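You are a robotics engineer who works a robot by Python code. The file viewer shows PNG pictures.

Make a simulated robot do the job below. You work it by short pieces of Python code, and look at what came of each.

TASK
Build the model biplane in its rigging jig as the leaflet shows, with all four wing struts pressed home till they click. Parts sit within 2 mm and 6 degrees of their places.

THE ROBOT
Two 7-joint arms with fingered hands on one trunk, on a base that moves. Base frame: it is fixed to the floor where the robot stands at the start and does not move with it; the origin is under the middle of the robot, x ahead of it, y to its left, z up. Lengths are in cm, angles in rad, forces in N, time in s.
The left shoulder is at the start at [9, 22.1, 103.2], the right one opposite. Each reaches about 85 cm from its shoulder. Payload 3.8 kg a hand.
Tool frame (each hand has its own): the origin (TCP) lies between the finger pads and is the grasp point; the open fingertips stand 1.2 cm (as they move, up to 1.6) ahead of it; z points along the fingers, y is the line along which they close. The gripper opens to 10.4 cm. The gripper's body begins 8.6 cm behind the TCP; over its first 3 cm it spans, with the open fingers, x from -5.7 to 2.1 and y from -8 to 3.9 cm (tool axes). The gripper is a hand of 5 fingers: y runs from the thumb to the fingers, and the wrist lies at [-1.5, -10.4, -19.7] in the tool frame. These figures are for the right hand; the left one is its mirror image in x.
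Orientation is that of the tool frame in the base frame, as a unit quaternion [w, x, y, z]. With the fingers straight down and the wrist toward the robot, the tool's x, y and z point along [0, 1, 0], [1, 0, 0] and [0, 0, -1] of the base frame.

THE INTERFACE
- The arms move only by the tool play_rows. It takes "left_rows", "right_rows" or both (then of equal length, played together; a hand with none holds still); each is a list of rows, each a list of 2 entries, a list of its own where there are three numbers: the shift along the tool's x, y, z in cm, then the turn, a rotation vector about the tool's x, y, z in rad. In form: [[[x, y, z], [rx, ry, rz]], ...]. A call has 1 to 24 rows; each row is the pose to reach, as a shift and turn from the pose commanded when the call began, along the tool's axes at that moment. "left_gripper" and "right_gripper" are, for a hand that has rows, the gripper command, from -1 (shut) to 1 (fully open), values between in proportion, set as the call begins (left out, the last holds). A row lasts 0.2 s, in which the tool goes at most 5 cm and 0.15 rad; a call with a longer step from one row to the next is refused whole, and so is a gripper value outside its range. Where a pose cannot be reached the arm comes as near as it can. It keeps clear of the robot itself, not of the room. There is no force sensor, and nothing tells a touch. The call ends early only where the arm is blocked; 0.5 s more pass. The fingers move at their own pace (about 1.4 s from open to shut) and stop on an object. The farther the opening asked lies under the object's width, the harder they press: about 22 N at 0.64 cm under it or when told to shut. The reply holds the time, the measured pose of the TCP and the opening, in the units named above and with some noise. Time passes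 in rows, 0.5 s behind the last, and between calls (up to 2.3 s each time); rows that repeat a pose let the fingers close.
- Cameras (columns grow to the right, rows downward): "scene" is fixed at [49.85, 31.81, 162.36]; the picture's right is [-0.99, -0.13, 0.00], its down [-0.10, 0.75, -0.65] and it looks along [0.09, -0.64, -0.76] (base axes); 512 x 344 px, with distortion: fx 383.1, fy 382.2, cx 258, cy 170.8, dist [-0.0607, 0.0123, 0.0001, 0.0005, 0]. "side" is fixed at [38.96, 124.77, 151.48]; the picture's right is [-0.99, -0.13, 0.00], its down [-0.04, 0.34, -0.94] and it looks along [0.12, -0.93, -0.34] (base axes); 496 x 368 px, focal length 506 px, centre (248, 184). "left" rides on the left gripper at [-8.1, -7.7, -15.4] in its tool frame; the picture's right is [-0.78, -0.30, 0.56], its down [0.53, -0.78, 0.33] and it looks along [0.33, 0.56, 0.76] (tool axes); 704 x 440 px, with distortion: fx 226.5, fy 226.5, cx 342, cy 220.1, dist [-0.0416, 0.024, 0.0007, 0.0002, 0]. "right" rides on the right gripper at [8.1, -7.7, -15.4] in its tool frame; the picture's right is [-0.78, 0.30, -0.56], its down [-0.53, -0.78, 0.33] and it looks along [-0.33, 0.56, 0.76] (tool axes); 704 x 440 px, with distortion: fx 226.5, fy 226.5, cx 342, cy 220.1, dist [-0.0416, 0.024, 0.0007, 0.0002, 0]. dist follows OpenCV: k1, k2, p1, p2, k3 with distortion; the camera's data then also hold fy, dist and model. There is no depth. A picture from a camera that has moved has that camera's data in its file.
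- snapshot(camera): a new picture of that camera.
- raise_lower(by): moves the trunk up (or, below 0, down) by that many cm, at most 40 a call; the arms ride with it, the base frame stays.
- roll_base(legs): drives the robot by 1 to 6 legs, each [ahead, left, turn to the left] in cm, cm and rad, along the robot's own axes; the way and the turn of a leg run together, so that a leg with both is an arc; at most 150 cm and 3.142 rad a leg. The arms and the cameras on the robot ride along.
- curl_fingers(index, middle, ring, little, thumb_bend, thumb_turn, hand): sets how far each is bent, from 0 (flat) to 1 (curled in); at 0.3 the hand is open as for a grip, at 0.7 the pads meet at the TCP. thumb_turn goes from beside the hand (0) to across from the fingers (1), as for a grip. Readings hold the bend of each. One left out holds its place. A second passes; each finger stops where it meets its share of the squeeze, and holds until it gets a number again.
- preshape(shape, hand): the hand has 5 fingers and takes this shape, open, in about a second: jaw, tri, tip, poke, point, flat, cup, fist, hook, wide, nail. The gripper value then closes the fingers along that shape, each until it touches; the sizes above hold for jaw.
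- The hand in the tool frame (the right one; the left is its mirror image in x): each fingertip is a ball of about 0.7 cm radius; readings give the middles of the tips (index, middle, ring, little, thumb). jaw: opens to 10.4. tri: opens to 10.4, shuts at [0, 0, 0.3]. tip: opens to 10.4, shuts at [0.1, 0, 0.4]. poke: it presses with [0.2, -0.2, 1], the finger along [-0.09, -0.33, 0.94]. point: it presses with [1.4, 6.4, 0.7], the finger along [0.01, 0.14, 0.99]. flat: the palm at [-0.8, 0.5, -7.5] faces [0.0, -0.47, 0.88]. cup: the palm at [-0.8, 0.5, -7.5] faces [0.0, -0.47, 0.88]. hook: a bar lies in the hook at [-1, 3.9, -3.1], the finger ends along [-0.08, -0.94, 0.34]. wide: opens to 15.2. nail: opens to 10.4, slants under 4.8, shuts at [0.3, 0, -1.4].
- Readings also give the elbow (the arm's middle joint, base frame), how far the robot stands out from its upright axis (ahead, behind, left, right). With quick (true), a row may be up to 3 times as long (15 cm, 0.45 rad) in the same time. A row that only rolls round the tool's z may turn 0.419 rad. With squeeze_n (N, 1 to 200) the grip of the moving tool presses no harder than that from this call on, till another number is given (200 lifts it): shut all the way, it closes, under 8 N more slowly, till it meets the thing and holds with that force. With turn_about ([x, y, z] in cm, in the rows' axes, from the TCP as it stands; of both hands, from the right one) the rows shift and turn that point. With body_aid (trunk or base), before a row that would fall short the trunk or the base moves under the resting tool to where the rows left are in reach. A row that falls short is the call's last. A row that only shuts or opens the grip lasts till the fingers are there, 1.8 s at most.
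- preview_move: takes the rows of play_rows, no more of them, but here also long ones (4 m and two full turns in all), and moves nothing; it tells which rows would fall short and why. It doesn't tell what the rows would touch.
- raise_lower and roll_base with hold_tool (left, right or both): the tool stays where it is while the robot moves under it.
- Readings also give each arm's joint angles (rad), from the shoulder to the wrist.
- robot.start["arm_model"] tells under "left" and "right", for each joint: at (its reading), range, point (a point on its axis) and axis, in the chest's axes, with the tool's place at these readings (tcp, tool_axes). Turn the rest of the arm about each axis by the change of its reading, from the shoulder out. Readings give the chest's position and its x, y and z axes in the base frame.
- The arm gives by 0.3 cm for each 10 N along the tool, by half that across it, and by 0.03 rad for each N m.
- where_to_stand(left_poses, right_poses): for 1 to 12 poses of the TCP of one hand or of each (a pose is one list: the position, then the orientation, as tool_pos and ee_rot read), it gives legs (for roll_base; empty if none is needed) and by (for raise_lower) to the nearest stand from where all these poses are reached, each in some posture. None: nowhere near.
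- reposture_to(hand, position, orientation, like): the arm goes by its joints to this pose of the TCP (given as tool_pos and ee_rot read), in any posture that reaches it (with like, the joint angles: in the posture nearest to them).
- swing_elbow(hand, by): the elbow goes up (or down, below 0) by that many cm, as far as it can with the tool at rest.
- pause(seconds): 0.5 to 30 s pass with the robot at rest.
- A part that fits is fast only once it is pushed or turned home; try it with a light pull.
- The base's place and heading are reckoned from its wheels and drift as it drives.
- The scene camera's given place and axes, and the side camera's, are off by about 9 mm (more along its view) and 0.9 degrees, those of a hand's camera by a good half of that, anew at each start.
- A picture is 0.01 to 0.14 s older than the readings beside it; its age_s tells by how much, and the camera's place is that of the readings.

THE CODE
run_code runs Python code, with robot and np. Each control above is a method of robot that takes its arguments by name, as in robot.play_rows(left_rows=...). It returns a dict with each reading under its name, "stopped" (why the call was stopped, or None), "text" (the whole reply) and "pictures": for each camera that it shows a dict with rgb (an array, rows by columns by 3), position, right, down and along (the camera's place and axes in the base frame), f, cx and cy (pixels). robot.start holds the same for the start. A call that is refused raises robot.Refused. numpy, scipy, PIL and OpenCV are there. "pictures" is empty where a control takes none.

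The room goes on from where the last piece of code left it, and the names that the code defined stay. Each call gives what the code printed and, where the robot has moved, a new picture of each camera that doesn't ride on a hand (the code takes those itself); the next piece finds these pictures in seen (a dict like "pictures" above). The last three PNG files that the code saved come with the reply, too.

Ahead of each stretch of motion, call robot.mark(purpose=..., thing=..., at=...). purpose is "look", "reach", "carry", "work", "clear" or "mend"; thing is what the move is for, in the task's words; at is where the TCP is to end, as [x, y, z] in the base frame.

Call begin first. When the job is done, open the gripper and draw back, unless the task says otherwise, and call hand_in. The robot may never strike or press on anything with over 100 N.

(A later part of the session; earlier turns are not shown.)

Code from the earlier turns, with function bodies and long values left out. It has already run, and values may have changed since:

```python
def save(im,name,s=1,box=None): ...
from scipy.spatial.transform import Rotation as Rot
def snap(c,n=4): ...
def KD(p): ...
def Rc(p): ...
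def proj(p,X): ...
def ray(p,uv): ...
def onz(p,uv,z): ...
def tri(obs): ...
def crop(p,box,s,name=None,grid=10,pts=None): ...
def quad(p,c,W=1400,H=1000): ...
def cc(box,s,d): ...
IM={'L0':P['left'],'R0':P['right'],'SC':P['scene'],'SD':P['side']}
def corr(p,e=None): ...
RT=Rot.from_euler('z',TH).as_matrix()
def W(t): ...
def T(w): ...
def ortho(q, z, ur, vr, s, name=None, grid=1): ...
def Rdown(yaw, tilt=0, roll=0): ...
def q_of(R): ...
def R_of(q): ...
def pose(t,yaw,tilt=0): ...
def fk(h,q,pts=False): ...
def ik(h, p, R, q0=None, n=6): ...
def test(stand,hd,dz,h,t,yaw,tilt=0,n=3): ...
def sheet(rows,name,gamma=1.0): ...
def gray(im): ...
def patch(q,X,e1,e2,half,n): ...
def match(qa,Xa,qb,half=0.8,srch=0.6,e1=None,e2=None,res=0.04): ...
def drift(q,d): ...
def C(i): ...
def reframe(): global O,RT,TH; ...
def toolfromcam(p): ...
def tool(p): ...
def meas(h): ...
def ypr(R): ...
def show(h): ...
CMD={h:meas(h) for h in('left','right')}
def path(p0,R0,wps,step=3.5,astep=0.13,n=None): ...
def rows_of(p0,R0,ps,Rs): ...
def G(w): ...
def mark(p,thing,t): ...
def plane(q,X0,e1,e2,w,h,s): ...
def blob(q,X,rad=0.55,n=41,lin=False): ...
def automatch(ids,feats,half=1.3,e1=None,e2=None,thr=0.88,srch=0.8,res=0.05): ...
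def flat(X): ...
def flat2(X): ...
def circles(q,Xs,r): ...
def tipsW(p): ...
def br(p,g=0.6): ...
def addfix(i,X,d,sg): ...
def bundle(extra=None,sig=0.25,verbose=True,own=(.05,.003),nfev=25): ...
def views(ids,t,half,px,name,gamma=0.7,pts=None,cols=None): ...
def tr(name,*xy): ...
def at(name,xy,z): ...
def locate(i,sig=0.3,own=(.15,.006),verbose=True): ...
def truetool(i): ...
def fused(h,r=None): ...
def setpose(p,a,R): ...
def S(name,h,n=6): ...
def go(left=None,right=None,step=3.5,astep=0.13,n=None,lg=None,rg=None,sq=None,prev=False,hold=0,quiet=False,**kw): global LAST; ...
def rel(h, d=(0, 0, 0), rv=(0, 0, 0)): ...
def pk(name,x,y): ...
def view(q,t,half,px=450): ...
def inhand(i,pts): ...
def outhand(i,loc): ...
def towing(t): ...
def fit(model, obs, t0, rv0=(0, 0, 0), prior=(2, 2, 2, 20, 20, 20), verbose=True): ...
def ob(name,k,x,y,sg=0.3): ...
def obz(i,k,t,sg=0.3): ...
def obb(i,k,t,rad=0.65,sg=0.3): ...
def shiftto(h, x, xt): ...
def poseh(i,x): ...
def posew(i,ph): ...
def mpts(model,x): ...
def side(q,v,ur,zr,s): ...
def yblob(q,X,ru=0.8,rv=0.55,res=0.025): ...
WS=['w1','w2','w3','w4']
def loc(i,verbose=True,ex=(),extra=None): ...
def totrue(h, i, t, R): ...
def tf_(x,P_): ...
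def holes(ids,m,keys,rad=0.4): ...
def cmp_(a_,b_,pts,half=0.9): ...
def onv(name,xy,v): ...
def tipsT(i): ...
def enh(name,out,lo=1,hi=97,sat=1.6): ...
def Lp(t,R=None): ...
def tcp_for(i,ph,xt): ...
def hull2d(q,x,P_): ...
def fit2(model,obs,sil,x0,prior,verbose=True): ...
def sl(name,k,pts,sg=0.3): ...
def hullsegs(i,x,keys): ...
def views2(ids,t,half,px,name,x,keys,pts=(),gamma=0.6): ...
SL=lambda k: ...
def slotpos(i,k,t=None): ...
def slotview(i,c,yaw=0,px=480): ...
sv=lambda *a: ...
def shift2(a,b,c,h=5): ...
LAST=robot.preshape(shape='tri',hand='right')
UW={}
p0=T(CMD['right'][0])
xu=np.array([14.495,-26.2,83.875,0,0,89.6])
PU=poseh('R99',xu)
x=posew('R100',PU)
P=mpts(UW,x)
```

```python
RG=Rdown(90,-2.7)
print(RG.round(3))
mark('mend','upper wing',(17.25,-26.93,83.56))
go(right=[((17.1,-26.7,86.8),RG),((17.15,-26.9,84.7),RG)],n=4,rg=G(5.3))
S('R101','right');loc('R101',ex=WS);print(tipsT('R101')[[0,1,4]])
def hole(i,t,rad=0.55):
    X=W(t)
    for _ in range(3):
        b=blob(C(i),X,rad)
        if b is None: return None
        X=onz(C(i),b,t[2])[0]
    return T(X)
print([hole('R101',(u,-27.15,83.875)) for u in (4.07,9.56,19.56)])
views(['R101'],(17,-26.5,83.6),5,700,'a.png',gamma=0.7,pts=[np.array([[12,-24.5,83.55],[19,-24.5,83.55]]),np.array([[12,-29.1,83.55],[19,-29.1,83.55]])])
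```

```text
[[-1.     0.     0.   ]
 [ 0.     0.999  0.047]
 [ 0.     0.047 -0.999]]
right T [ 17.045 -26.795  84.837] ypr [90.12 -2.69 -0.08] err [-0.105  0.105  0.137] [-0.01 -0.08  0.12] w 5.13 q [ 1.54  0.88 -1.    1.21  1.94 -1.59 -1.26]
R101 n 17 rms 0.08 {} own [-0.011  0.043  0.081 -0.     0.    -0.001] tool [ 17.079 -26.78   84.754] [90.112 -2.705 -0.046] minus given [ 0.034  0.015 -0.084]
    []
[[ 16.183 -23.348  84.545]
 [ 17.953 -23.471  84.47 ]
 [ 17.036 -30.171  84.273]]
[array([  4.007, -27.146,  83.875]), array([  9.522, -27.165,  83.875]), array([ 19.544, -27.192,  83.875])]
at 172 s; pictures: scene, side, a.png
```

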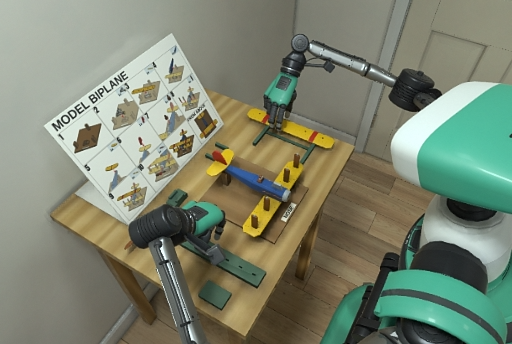

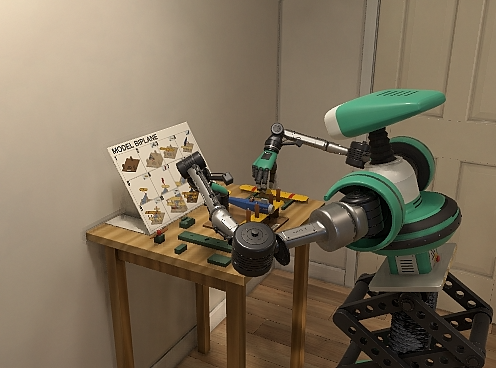

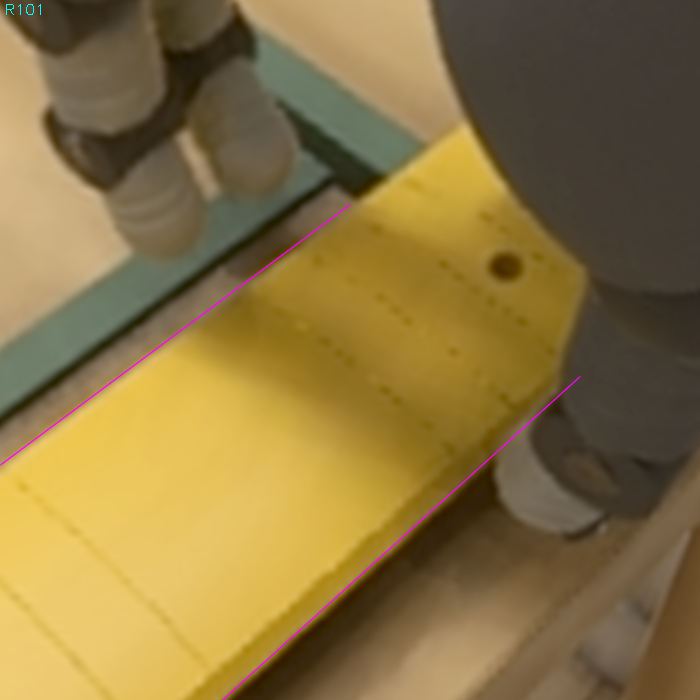

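```python
go(right=[rel('right',(0.12,-0.14,-1.17))],n=2)
S('R102','right');loc('R102',ex=WS);print(tipsT('R102')[[0,1,4]])
print([hole('R102',(u,-27.15,83.875)) for u in (4.07,9.56,19.56)])
```

```text
right T [ 17.338 -27.065  83.635] ypr [90.09 -2.67 -0.03] err [ 0.068 -0.025  0.105] [-0.03 -0.03  0.09] w 5.13 q [ 1.52  0.88 -1.01  1.19  1.93 -1.58 -1.29]
R102 n 18 rms 0.07 {} own [-0.037  0.049  0.042 -0.001  0.     0.   ] tool [ 17.344 -27.076  83.569] [90.121 -2.7   -0.028] minus given [ 0.006 -0.011 -0.067]
    []
[[ 16.447 -23.644  83.36 ]
 [ 18.217 -23.767  83.284]
 [ 17.301 -30.467  83.088]]
[array([  4.065, -27.132,  83.875]), array([  9.562, -27.148,  83.875]), array([ 19.986, -27.333,  83.875])]
at 173 s; pictures: scene, side
```

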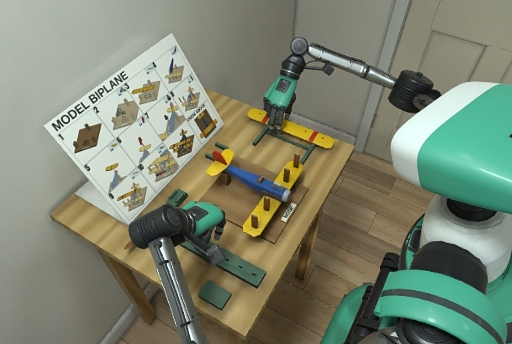

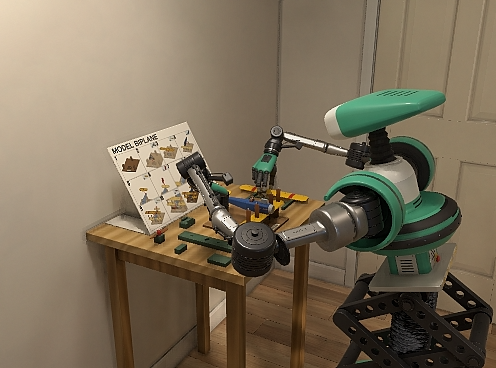

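```python
go(right=[rel('right',(0,0,-0.03))],n=2,rg=-1,sq=9)
S('R103','right');loc('R103',ex=WS);print(tipsT('R103')[[0,1,4]])
print([hole('R103',(u,-27.3,83.875)) for u in (4.07,9.56)])
views(['R99','R103'],(17,-26.5,83.6),5,700,'a.png',gamma=0.7)
```

```text
right T [ 17.325 -27.026  83.637] ypr [90.09 -2.66 -0.02] err [0.055 0.014 0.137] [-0.04 -0.02  0.09] w 3.96 q [ 1.52  0.88 -1.01  1.19  1.93 -1.58 -1.29]
R103 n 18 rms 0.07 {} own [-0.038  0.049  0.044 -0.    -0.     0.   ] tool [ 17.337 -27.04   83.57 ] [90.104 -2.686 -0.03 ] minus given [ 0.011 -0.014 -0.068]
    []
[[ 16.372 -24.376  83.294]
 [ 18.112 -24.361  83.265]
 [ 17.292 -29.85   83.068]]
[array([  3.985, -27.314,  83.875]), array([  9.537, -27.314,  83.875])]
at 175 s; pictures: scene, side, a.png
```

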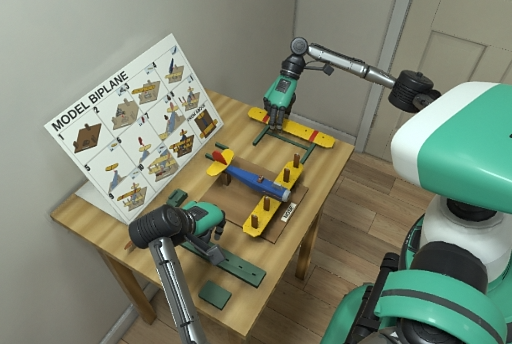

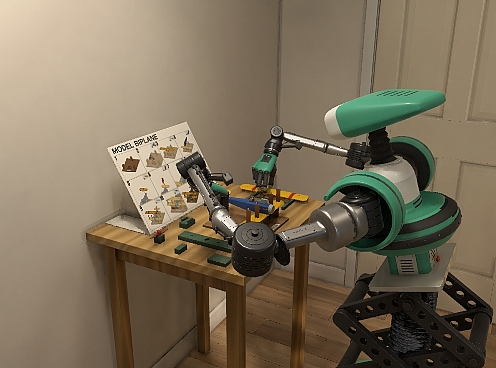

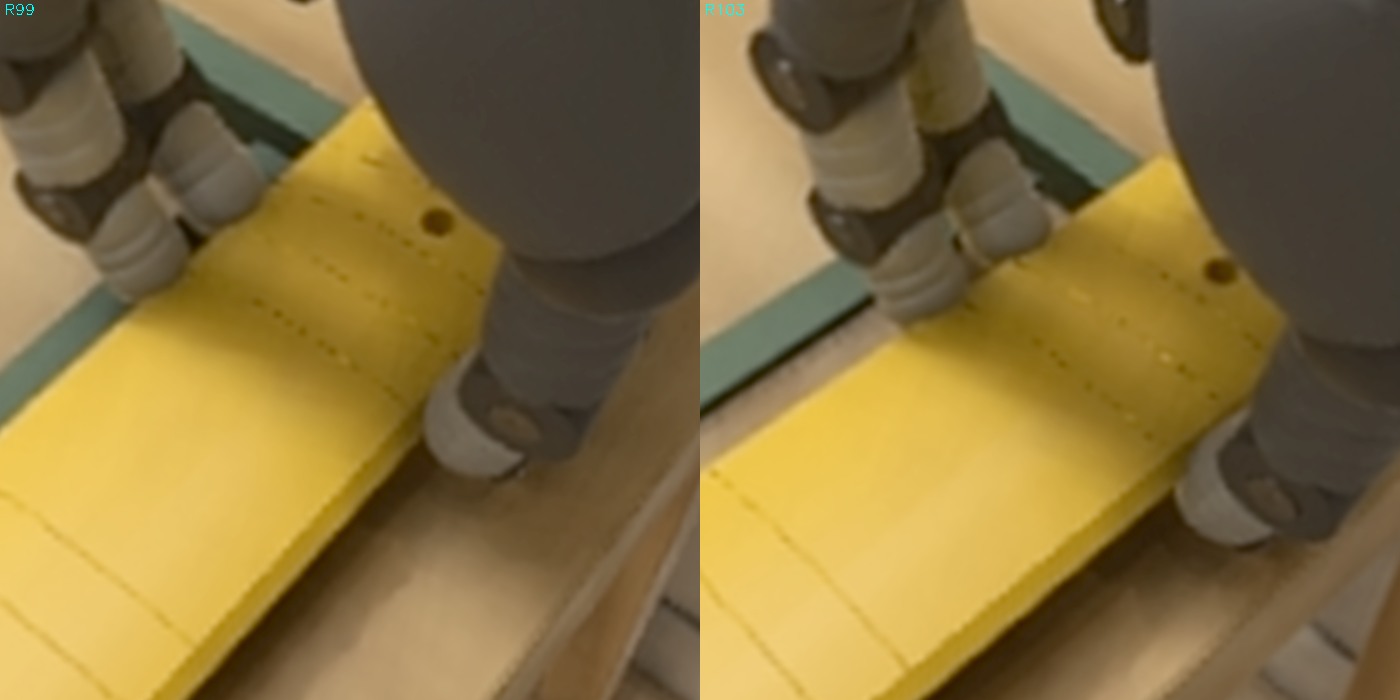

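```python
mark('carry','upper wing',(5.2,-2.75,92.2))
go(right=[rel('right',(0,0,1.0))],n=3)
S('R104','right');S('L104','left');loc('R104',ex=WS);loc('L104',ex=WS);print(LAST['right_fingertips'])
xu=np.array([14.53,-27.315,83.875,0,0,90]); PU=poseh('R103',xu)
x=posew('R104',PU);print(x)
P=mpts(UW,x)
views(['R104'],P['h2'],11,750,'a.png',gamma=0.7,pts=[P[k] for k in UW])
a=IM['R103']['rgb'].astype(np.float32);b=IM['R104']['rgb'].astype(np.float32)
d=np.dstack([a[...,0],b[...,0],b[...,0]])
save(d[110:350,80:440],'b.png',4)
```

```text
right T [ 17.364 -27.003  84.533] ypr [90.12 -2.69 -0.05] err [0.094 0.037 0.033] [-0.01 -0.05  0.12] w 4.0 q [ 1.53  0.87 -1.    1.19  1.93 -1.6  -1.28]
R104 n 17 rms 0.07 {} own [ 0.012  0.033  0.03   0.    -0.     0.   ] tool [ 17.408 -27.008  84.509] [90.122 -2.685 -0.079] minus given [ 0.043 -0.005 -0.024]
    []
L104 n 12 rms 0.09 {} own [ 0.008  0.062 -0.019  0.001  0.001 -0.   ] tool [ 9.269 20.568 91.232] [-90.125  -0.126   0.077] minus given [0.051 0.07  0.001]
    ['n0']
[[0.96, 2.65, 0.4], [-0.78, 2.66, 0.43], [-2.41, -0.57, -6.51], [-3.7, -0.57, -7.11], [0.07, -2.74, 0.32]]
[ 14.601 -27.284  84.812  -0.039  -0.038  90.016]
at 176 s; pictures: scene, side, a.png, b.png
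```

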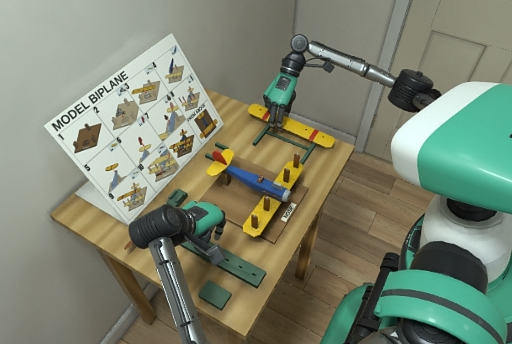

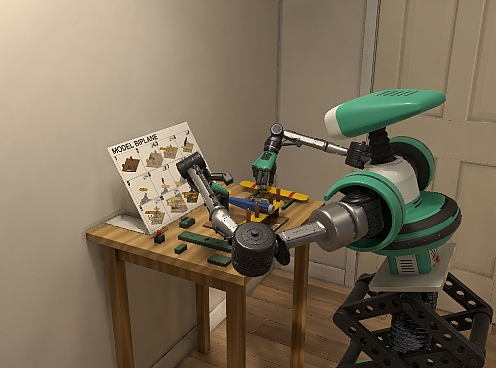

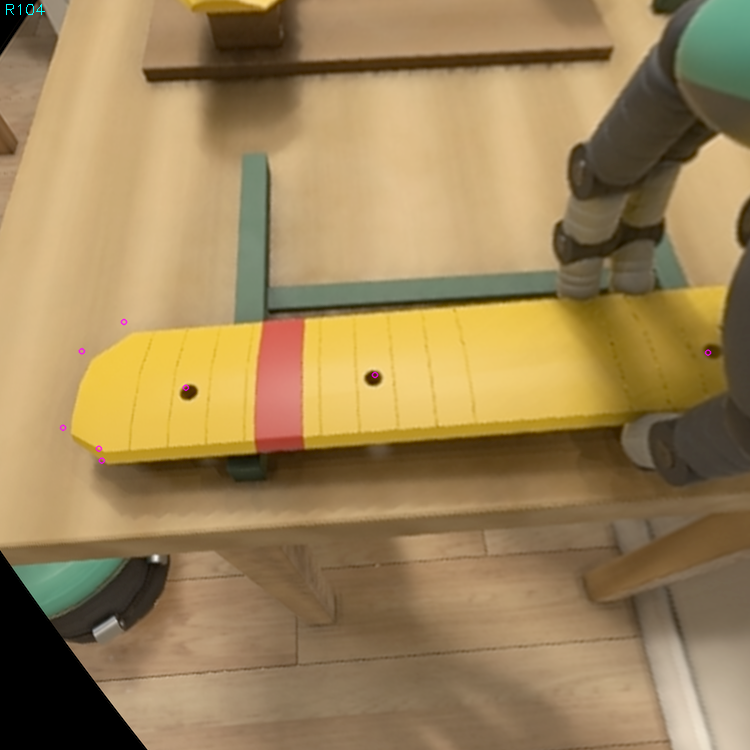

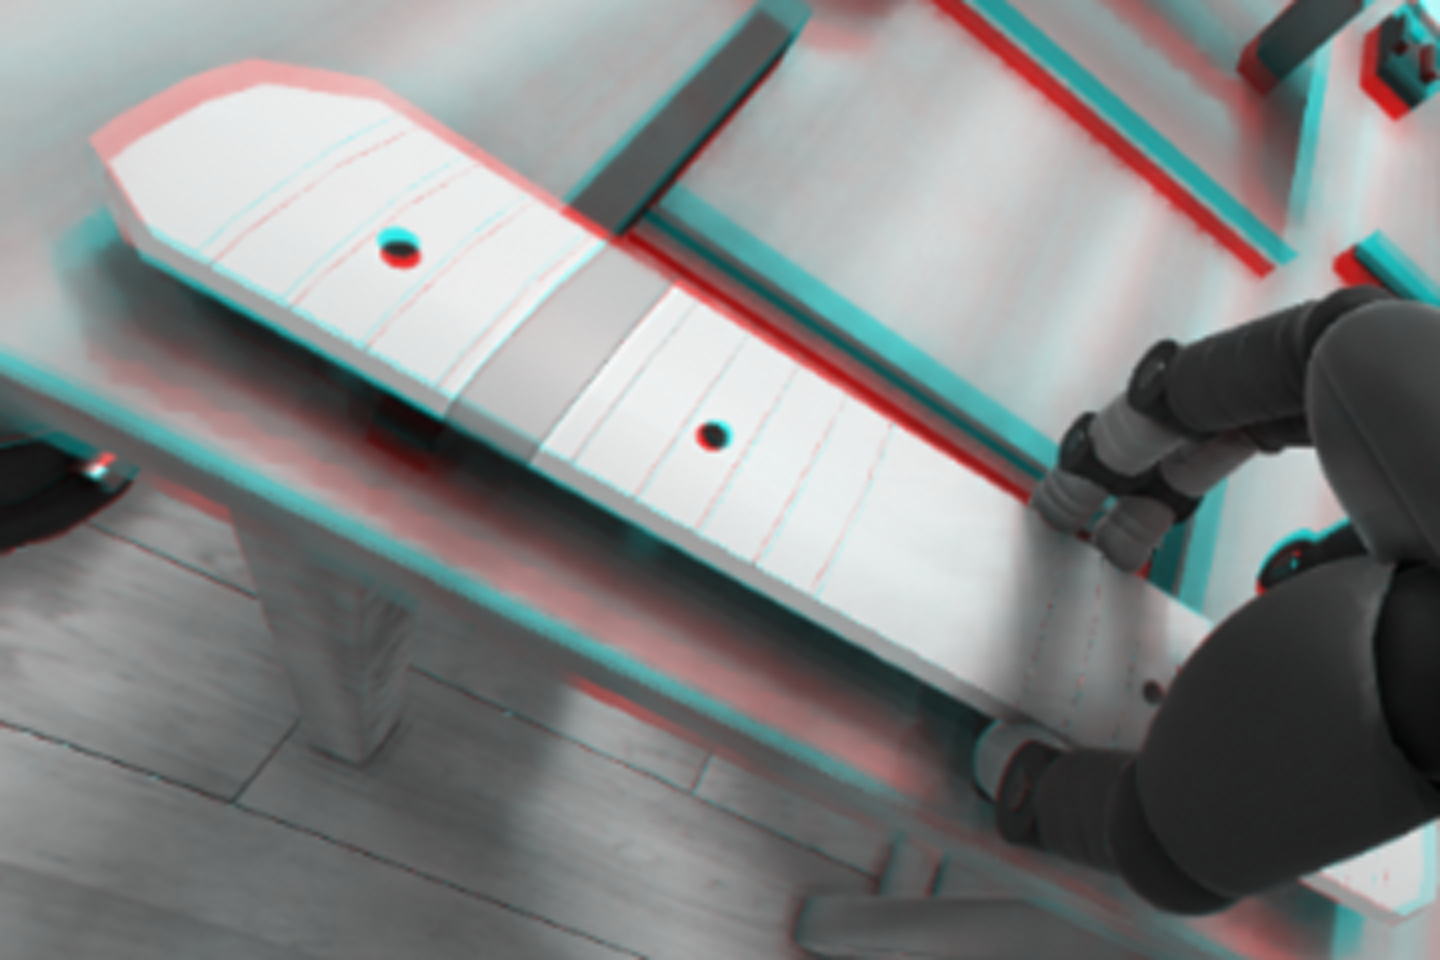

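```python
def uwfit(ids,x0,keys=('h1','h2','h3','h4'),extra=[],prior=(1,1,1,10,10,10),skip=(),it=2,verbose=True):
    x=np.array(x0,float)
    for j in range(it):
        P=mpts(UW,x); obs=list(extra)
        for i in ids:
            for k in keys:
                if (i,k) in skip: continue
                b=blob(C(i),W(P[k]),0.55)
                if b is not None: obs.append((k,C(i),b,0.2))
        x=fit(UW,obs,x[:3],x[3:],prior=prior,verbose=verbose and j==it-1)
    return x
views(['R104','L104'],(3,-27,84),3.5,600,'a.png',gamma=0.8)
views(['L103' if 'L103' in IM else 'L100','L104'],(15,-27,84),15,750,'b.png',gamma=0.7)
```

```text
at 176 s; pictures: a.png, b.png
```

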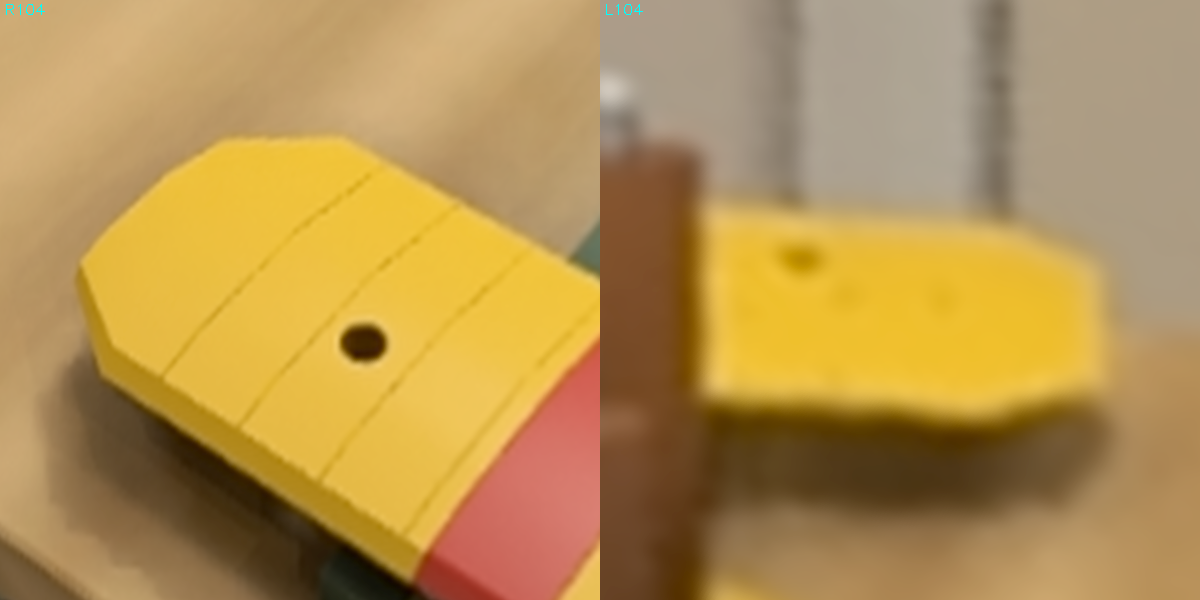

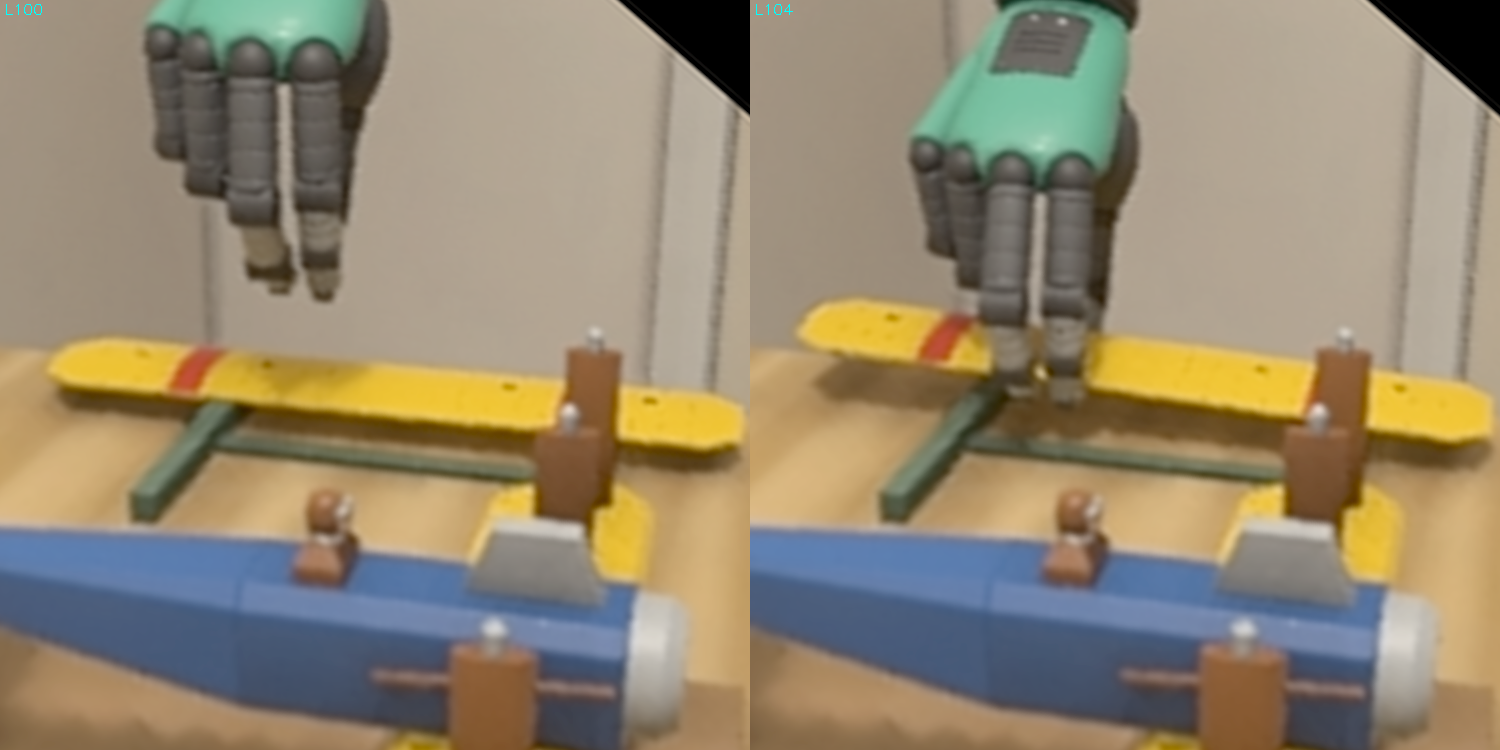

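```python
ex=[ob('a.png','A',342,138,.5),ob('a.png','B',225,138,.5),ob('a.png','Cc',82,263,.5),ob('a.png','D',102,372,.5),ob('a.png','E',113,347,.5),ob('a.png','h1',801,260,.3),ob('b.png','h2',1260,369,.3),ob('b.png','h4',892,317,.3)]
x0=np.r_[x[:3]+[0,0,-0.15],np.degrees((Rot.from_rotvec([0,-np.radians(2.5),0])*Rot.from_rotvec(np.radians(x[3:]))).as_rotvec())]
x104=uwfit(['R104'],x0,('h1','h2','h3'),ex)
def wrep(x):
    R=Rot.from_rotvec(np.radians(x[3:])).as_matrix(); P=mpts(UW,x)
    print('holes',[P[k].round(3).tolist() for k in ('h1','h2','h3','h4')],'TE-up deg',round(np.degrees(np.arcsin(R[2,0])),2),'h1-end up deg',round(np.degrees(np.arcsin(R[2,1])),2))
wrep(x104)
```

```text
A ri [ 1.15 -0.72] B ri [0.73 0.51] Cc ri [ 0.51 -0.52] D ri [-0.45  0.29] E ri [-0.28 -0.41] h1 le [ 0.09 -0.52] h2 le [-0.29 -0.69] h4 le [-0.83 -1.31] h1 ri [-0.09  0.13] h2 ri [0.2  0.56] h3 ri [-1.04 -0.89] 
pose [ 14.566 -27.509  85.057  -4.267  -0.971  88.606] sd [0.016 0.047 0.069 0.677 0.737 0.224]
holes [[4.087, -27.272, 84.44], [9.576, -27.396, 84.763], [19.556, -27.622, 85.351], [25.046, -27.746, 85.674]] TE-up deg -2.06 h1-end up deg -3.37
at 176 s; pictures: none, as the robot has not moved
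```

```python
LAST=robot.pause(seconds=2)
S('R105','right');S('L105','left');loc('R105',ex=WS);loc('L105',ex=WS);print(LAST['right_fingertips'])
P=mpts(UW,x104)
for k in ('h1','h2','h3','A','Cc'):
    c=proj(C('R104'),W(P[k]))[0].round().astype(int); print(k,c,shift2('R104','R105',c,6))
a=IM['R104']['rgb'].astype(np.float32);b=IM['R105']['rgb'].astype(np.float32)
d=np.dstack([a[...,0],b[...,0],b[...,0]])
save(d[110:350,80:440],'b.png',4)
```

```text
R105 n 18 rms 0.08 {} own [ 0.015  0.039  0.023  0.    -0.     0.   ] tool [ 17.406 -27.031  84.494] [90.106 -2.682 -0.058] minus given [ 0.044 -0.016 -0.023]
    []
L105 n 12 rms 0.08 {} own [ 0.009  0.062 -0.022  0.001  0.001 -0.   ] tool [ 9.265 20.565 91.233] [-90.126  -0.122   0.076] minus given [0.048 0.072 0.001]
    ['n0']
[[0.96, 2.65, 0.4], [-0.78, 2.66, 0.43], [-2.41, -0.57, -6.51], [-3.7, -0.57, -7.11], [0.07, -2.74, 0.32]]
h1 [180 173] (np.float64(0.0), np.float64(0.0), 0.999)
h2 [258 219] (np.float64(0.0), np.float64(-0.1), 0.999)
h3 [369 285] (np.float64(0.0), np.float64(0.0), 0.999)
A [175 134] (np.float64(0.0), np.float64(0.0), 0.999)
Cc [108 150] (np.float64(0.3), np.float64(0.0), 0.998)
at 178 s; pictures: scene, side, b.png
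```

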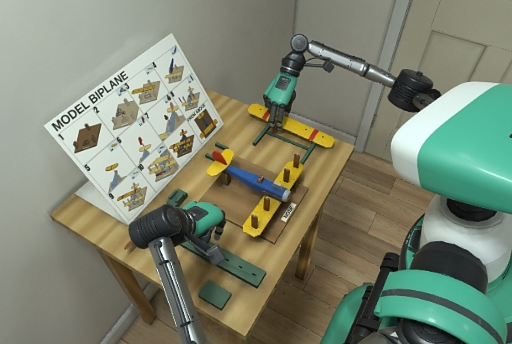

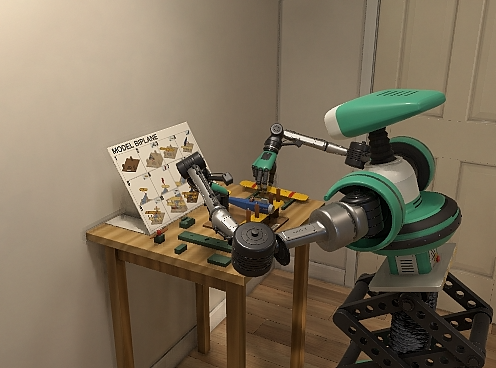

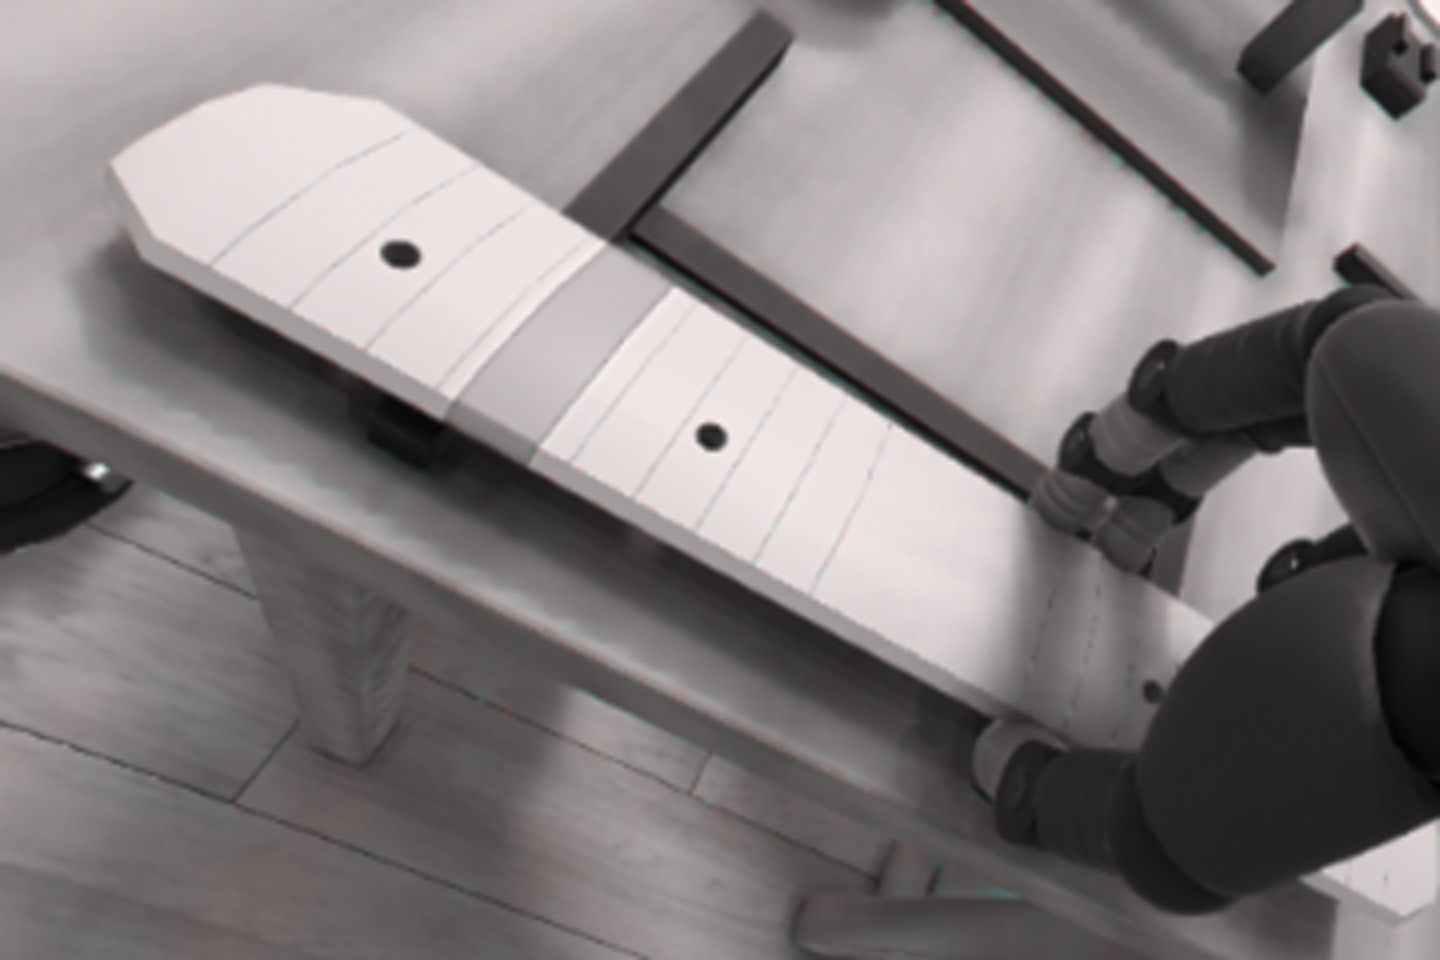

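```python
Rw=Rot.from_euler('x',-1.5,degrees=True)*Rot.from_euler('y',-2.9,degrees=True)*Rot.from_euler('z',89.2,degrees=True)
x105=np.r_[14.58,-27.44,84.93,np.degrees(Rw.as_rotvec())]; wrep(x105)
PU=poseh('R105',x105)
tt,Rt=tcp_for('R105',PU,[4.79,0.05,94.9,0,0,0]); print(tt,ypr(RT@Rt))
p0=T(CMD['right'][0]); R0_=RT.T@CMD['right'][1]
def yawed(R,a): return Rot.from_euler('z',a,degrees=True).as_matrix()@R
wr=[(p0+[0,0,2.5],R0_),(p0+[-0.6,0.8,8],yawed(Rt,87)),((14.5,-22,96.3),yawed(Rt,72)),((9.5,-13,97.3),yawed(Rt,38)),((5.8,-4.5,97.0),yawed(Rt,6)),(tt+[0,0,1.0],Rt),(tt,Rt)]
ps,Rs=path(*CMD['right'],wr,2.4,0.1,24)
for p,R in list(zip(ps,Rs))[::2]:
    c=p+R@PU[0]; Rr=R@PU[1]; print(T(p).round(1),'tipL',T(c+Rr@[0,14,-.6]).round(1),'tipR',T(c+Rr@[0,-14,-.6]).round(1))
go(right=wr,step=2.4,astep=0.1,n=24,prev=True)
```

```text
holes [[4.094, -27.307, 84.395], [9.587, -27.377, 84.675], [19.573, -27.503, 85.185], [25.066, -27.573, 85.465]] TE-up deg -1.46 h1-end up deg -2.92
[ 5.25  -2.744 94.332] [ 0.694 -4.182  2.847]
[ 17.3 -27.   85.7] tipL [  0.5 -27.3  84.8] tipR [ 28.5 -27.7  86.2]
[ 17.1 -26.8  89.8] tipL [  0.3 -26.7  89.3] tipR [ 28.3 -27.7  90.1]
[ 16.4 -25.8  93.3] tipL [ -0.3 -24.7  93.3] tipR [ 27.6 -27.4  93.3]
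[ 15.  -22.9  95.9] tipL [ -1.4 -19.   95.9] tipR [ 25.7 -26.3  95.9]
[ 13.5 -20.2  96.6] tipL [ -1.9 -13.7  96.6] tipR [ 23.5 -25.3  96.6]
[ 12.1 -17.7  97. ] tipL [-2.1 -8.7 97. ] tipR [ 21.1 -24.4  97. ]
[ 10.6 -15.3  97.2] tipL [-1.9 -4.  97.2] tipR [ 18.5 -23.3  97.2]
[  9.4 -12.7  97.3] tipL [-1.1  0.4 97.3] tipR [ 15.8 -22.   97.3]
[  8.2 -10.2  97.3] tipL [ 0.1  4.4 97.2] tipR [ 13.  -20.4  97.2]
[ 7.1 -7.8 97.2] tipL [ 1.5  8.1 97.2] tipR [ 10.2 -18.5  97.2]
[ 6.1 -5.2 97.1] tipL [ 3.1 11.3 97. ] tipR [  7.3 -16.4  97. ]
[ 5.2 -2.7 95.2] tipL [ 4.8 14.  95.2] tipR [  4.8 -14.   95.2]
24 every row is in reach
at 178 s; pictures: scene, side
```

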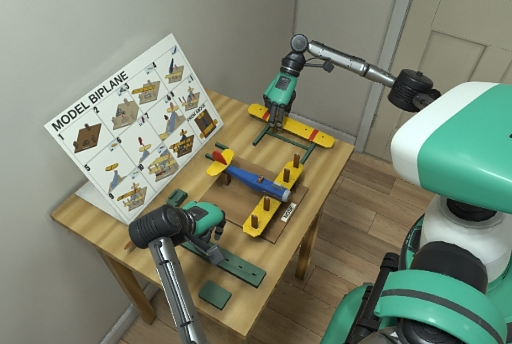

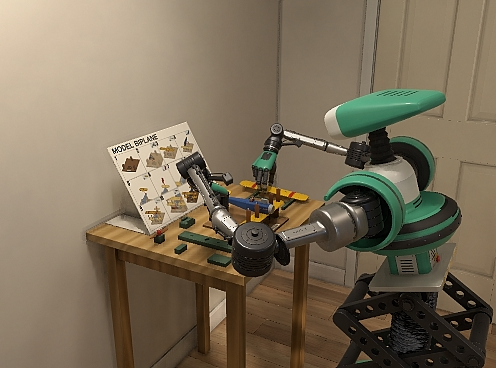

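```python
go(right=wr[:2],n=7)
S('R106','right')
sh=[shift2('R105','R106',c,6) for c in ((180,173),(258,219),(369,285))];print(sh)
if all(abs(s[0])<1.5 and abs(s[1])<1.5 and s[2]>0.9 for s in sh):
    go(right=wr[2:],step=2.4,astep=0.1,n=23)
    S('R107','right');S('L107','left');S('SC107','scene')
    print([shift2('R105','R107',c,6) for c in ((180,173),(258,219),(369,285))])
    loc('L107',ex=WS);loc('R107',ex=WS)
    save(IM['R107'],'a.png',2);save(IM['L107'],'b.png',2)
else: save(IM['R106'],'a.png',2)
```

```text
right T [ 16.578 -26.37   92.409] ypr [87.66 -4.02  2.79] err [-0.092 -0.13  -0.091] [-0.16 -0.05 -0.03] w 4.0 q [ 1.66  0.85 -0.98  1.17  1.97 -1.71 -1.12]
[(np.float64(0.0), np.float64(-0.2), 0.96), (np.float64(0.2), np.float64(-0.3), 0.927), (np.float64(0.0), np.float64(-0.2), 0.979)]
right T [ 5.247 -2.768 94.195] ypr [ 0.94 -4.5   3.06] err [-0.003 -0.024 -0.137] [ 0.21 -0.31  0.26] w 4.0 q [ 1.85  0.65 -1.24  2.24  1.03 -1.73  1.45]
[(np.float64(2.0), np.float64(-3.0), 0.774), (np.float64(1.7), np.float64(-2.1), 0.952), (np.float64(-0.2), np.float64(0.3), 0.891)]
L107 n 12 rms 0.08 {} own [ 0.015  0.051  0.003  0.001  0.001 -0.   ] tool [ 9.261 20.566 91.257] [-90.14   -0.108   0.073] minus given [ 0.033  0.05  -0.023]
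    ['n0']
R107 n 22 rms 0.06 {} own [-0.076 -0.064  0.003 -0.001  0.    -0.   ] tool [ 5.282 -2.665 94.18 ] [ 0.943 -4.522  3.086] minus given [ 0.036  0.103 -0.016]
    ['n0', 'n1']
at 184 s; pictures: scene, side, a.png, b.png
```

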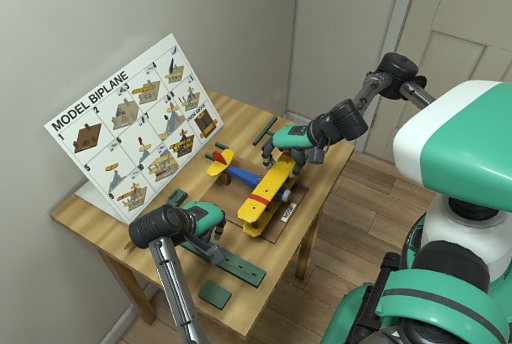

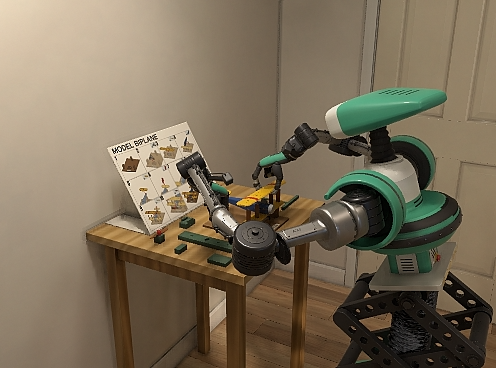

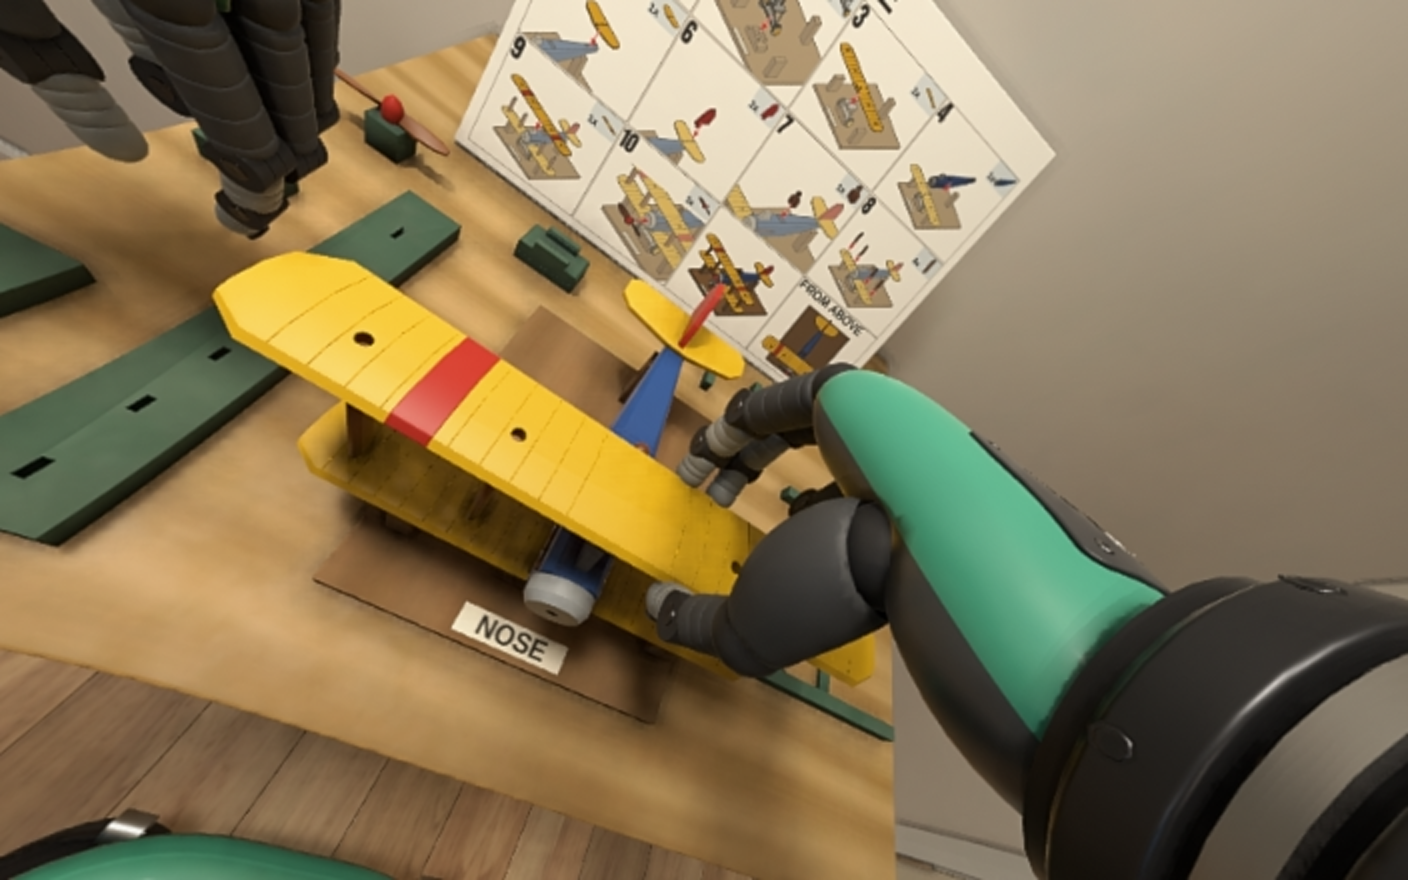

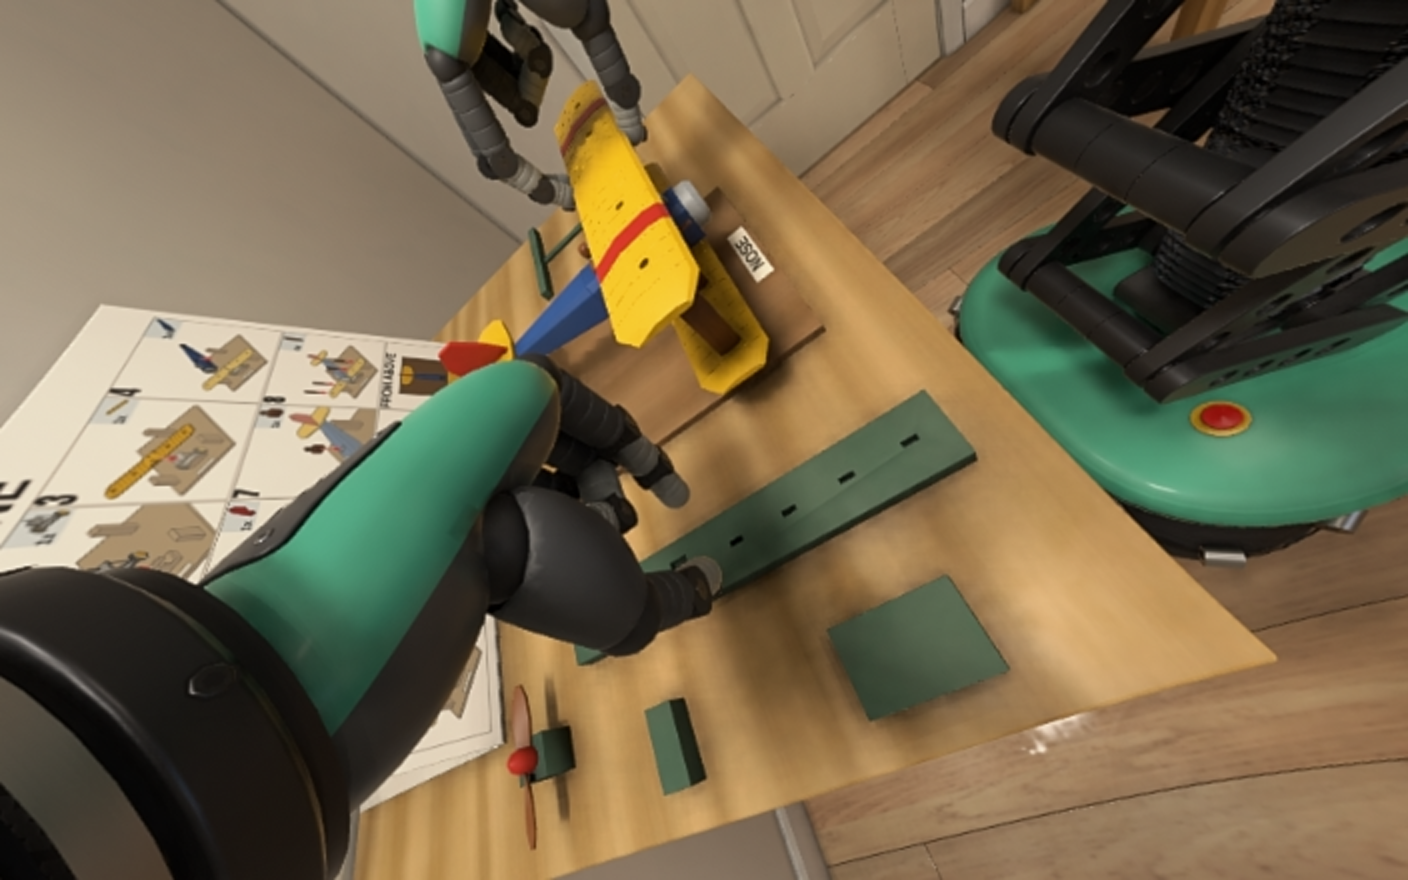

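```python
x=posew('R107',PU);print(x)
views(['R107','L107'],(5.0,11,94.8),4,750,'a.png',gamma=0.8)
views(['R107','L107'],(5.0,-10,94.8),5,750,'b.png',gamma=0.6)
views(['R107','L107'],(5.0,3,94.8),4,600,'c.png',gamma=0.8)
```

```text
[ 4.806  0.124 94.756  0.243 -0.336  0.267]
at 184 s; pictures: a.png, b.png, c.png
```

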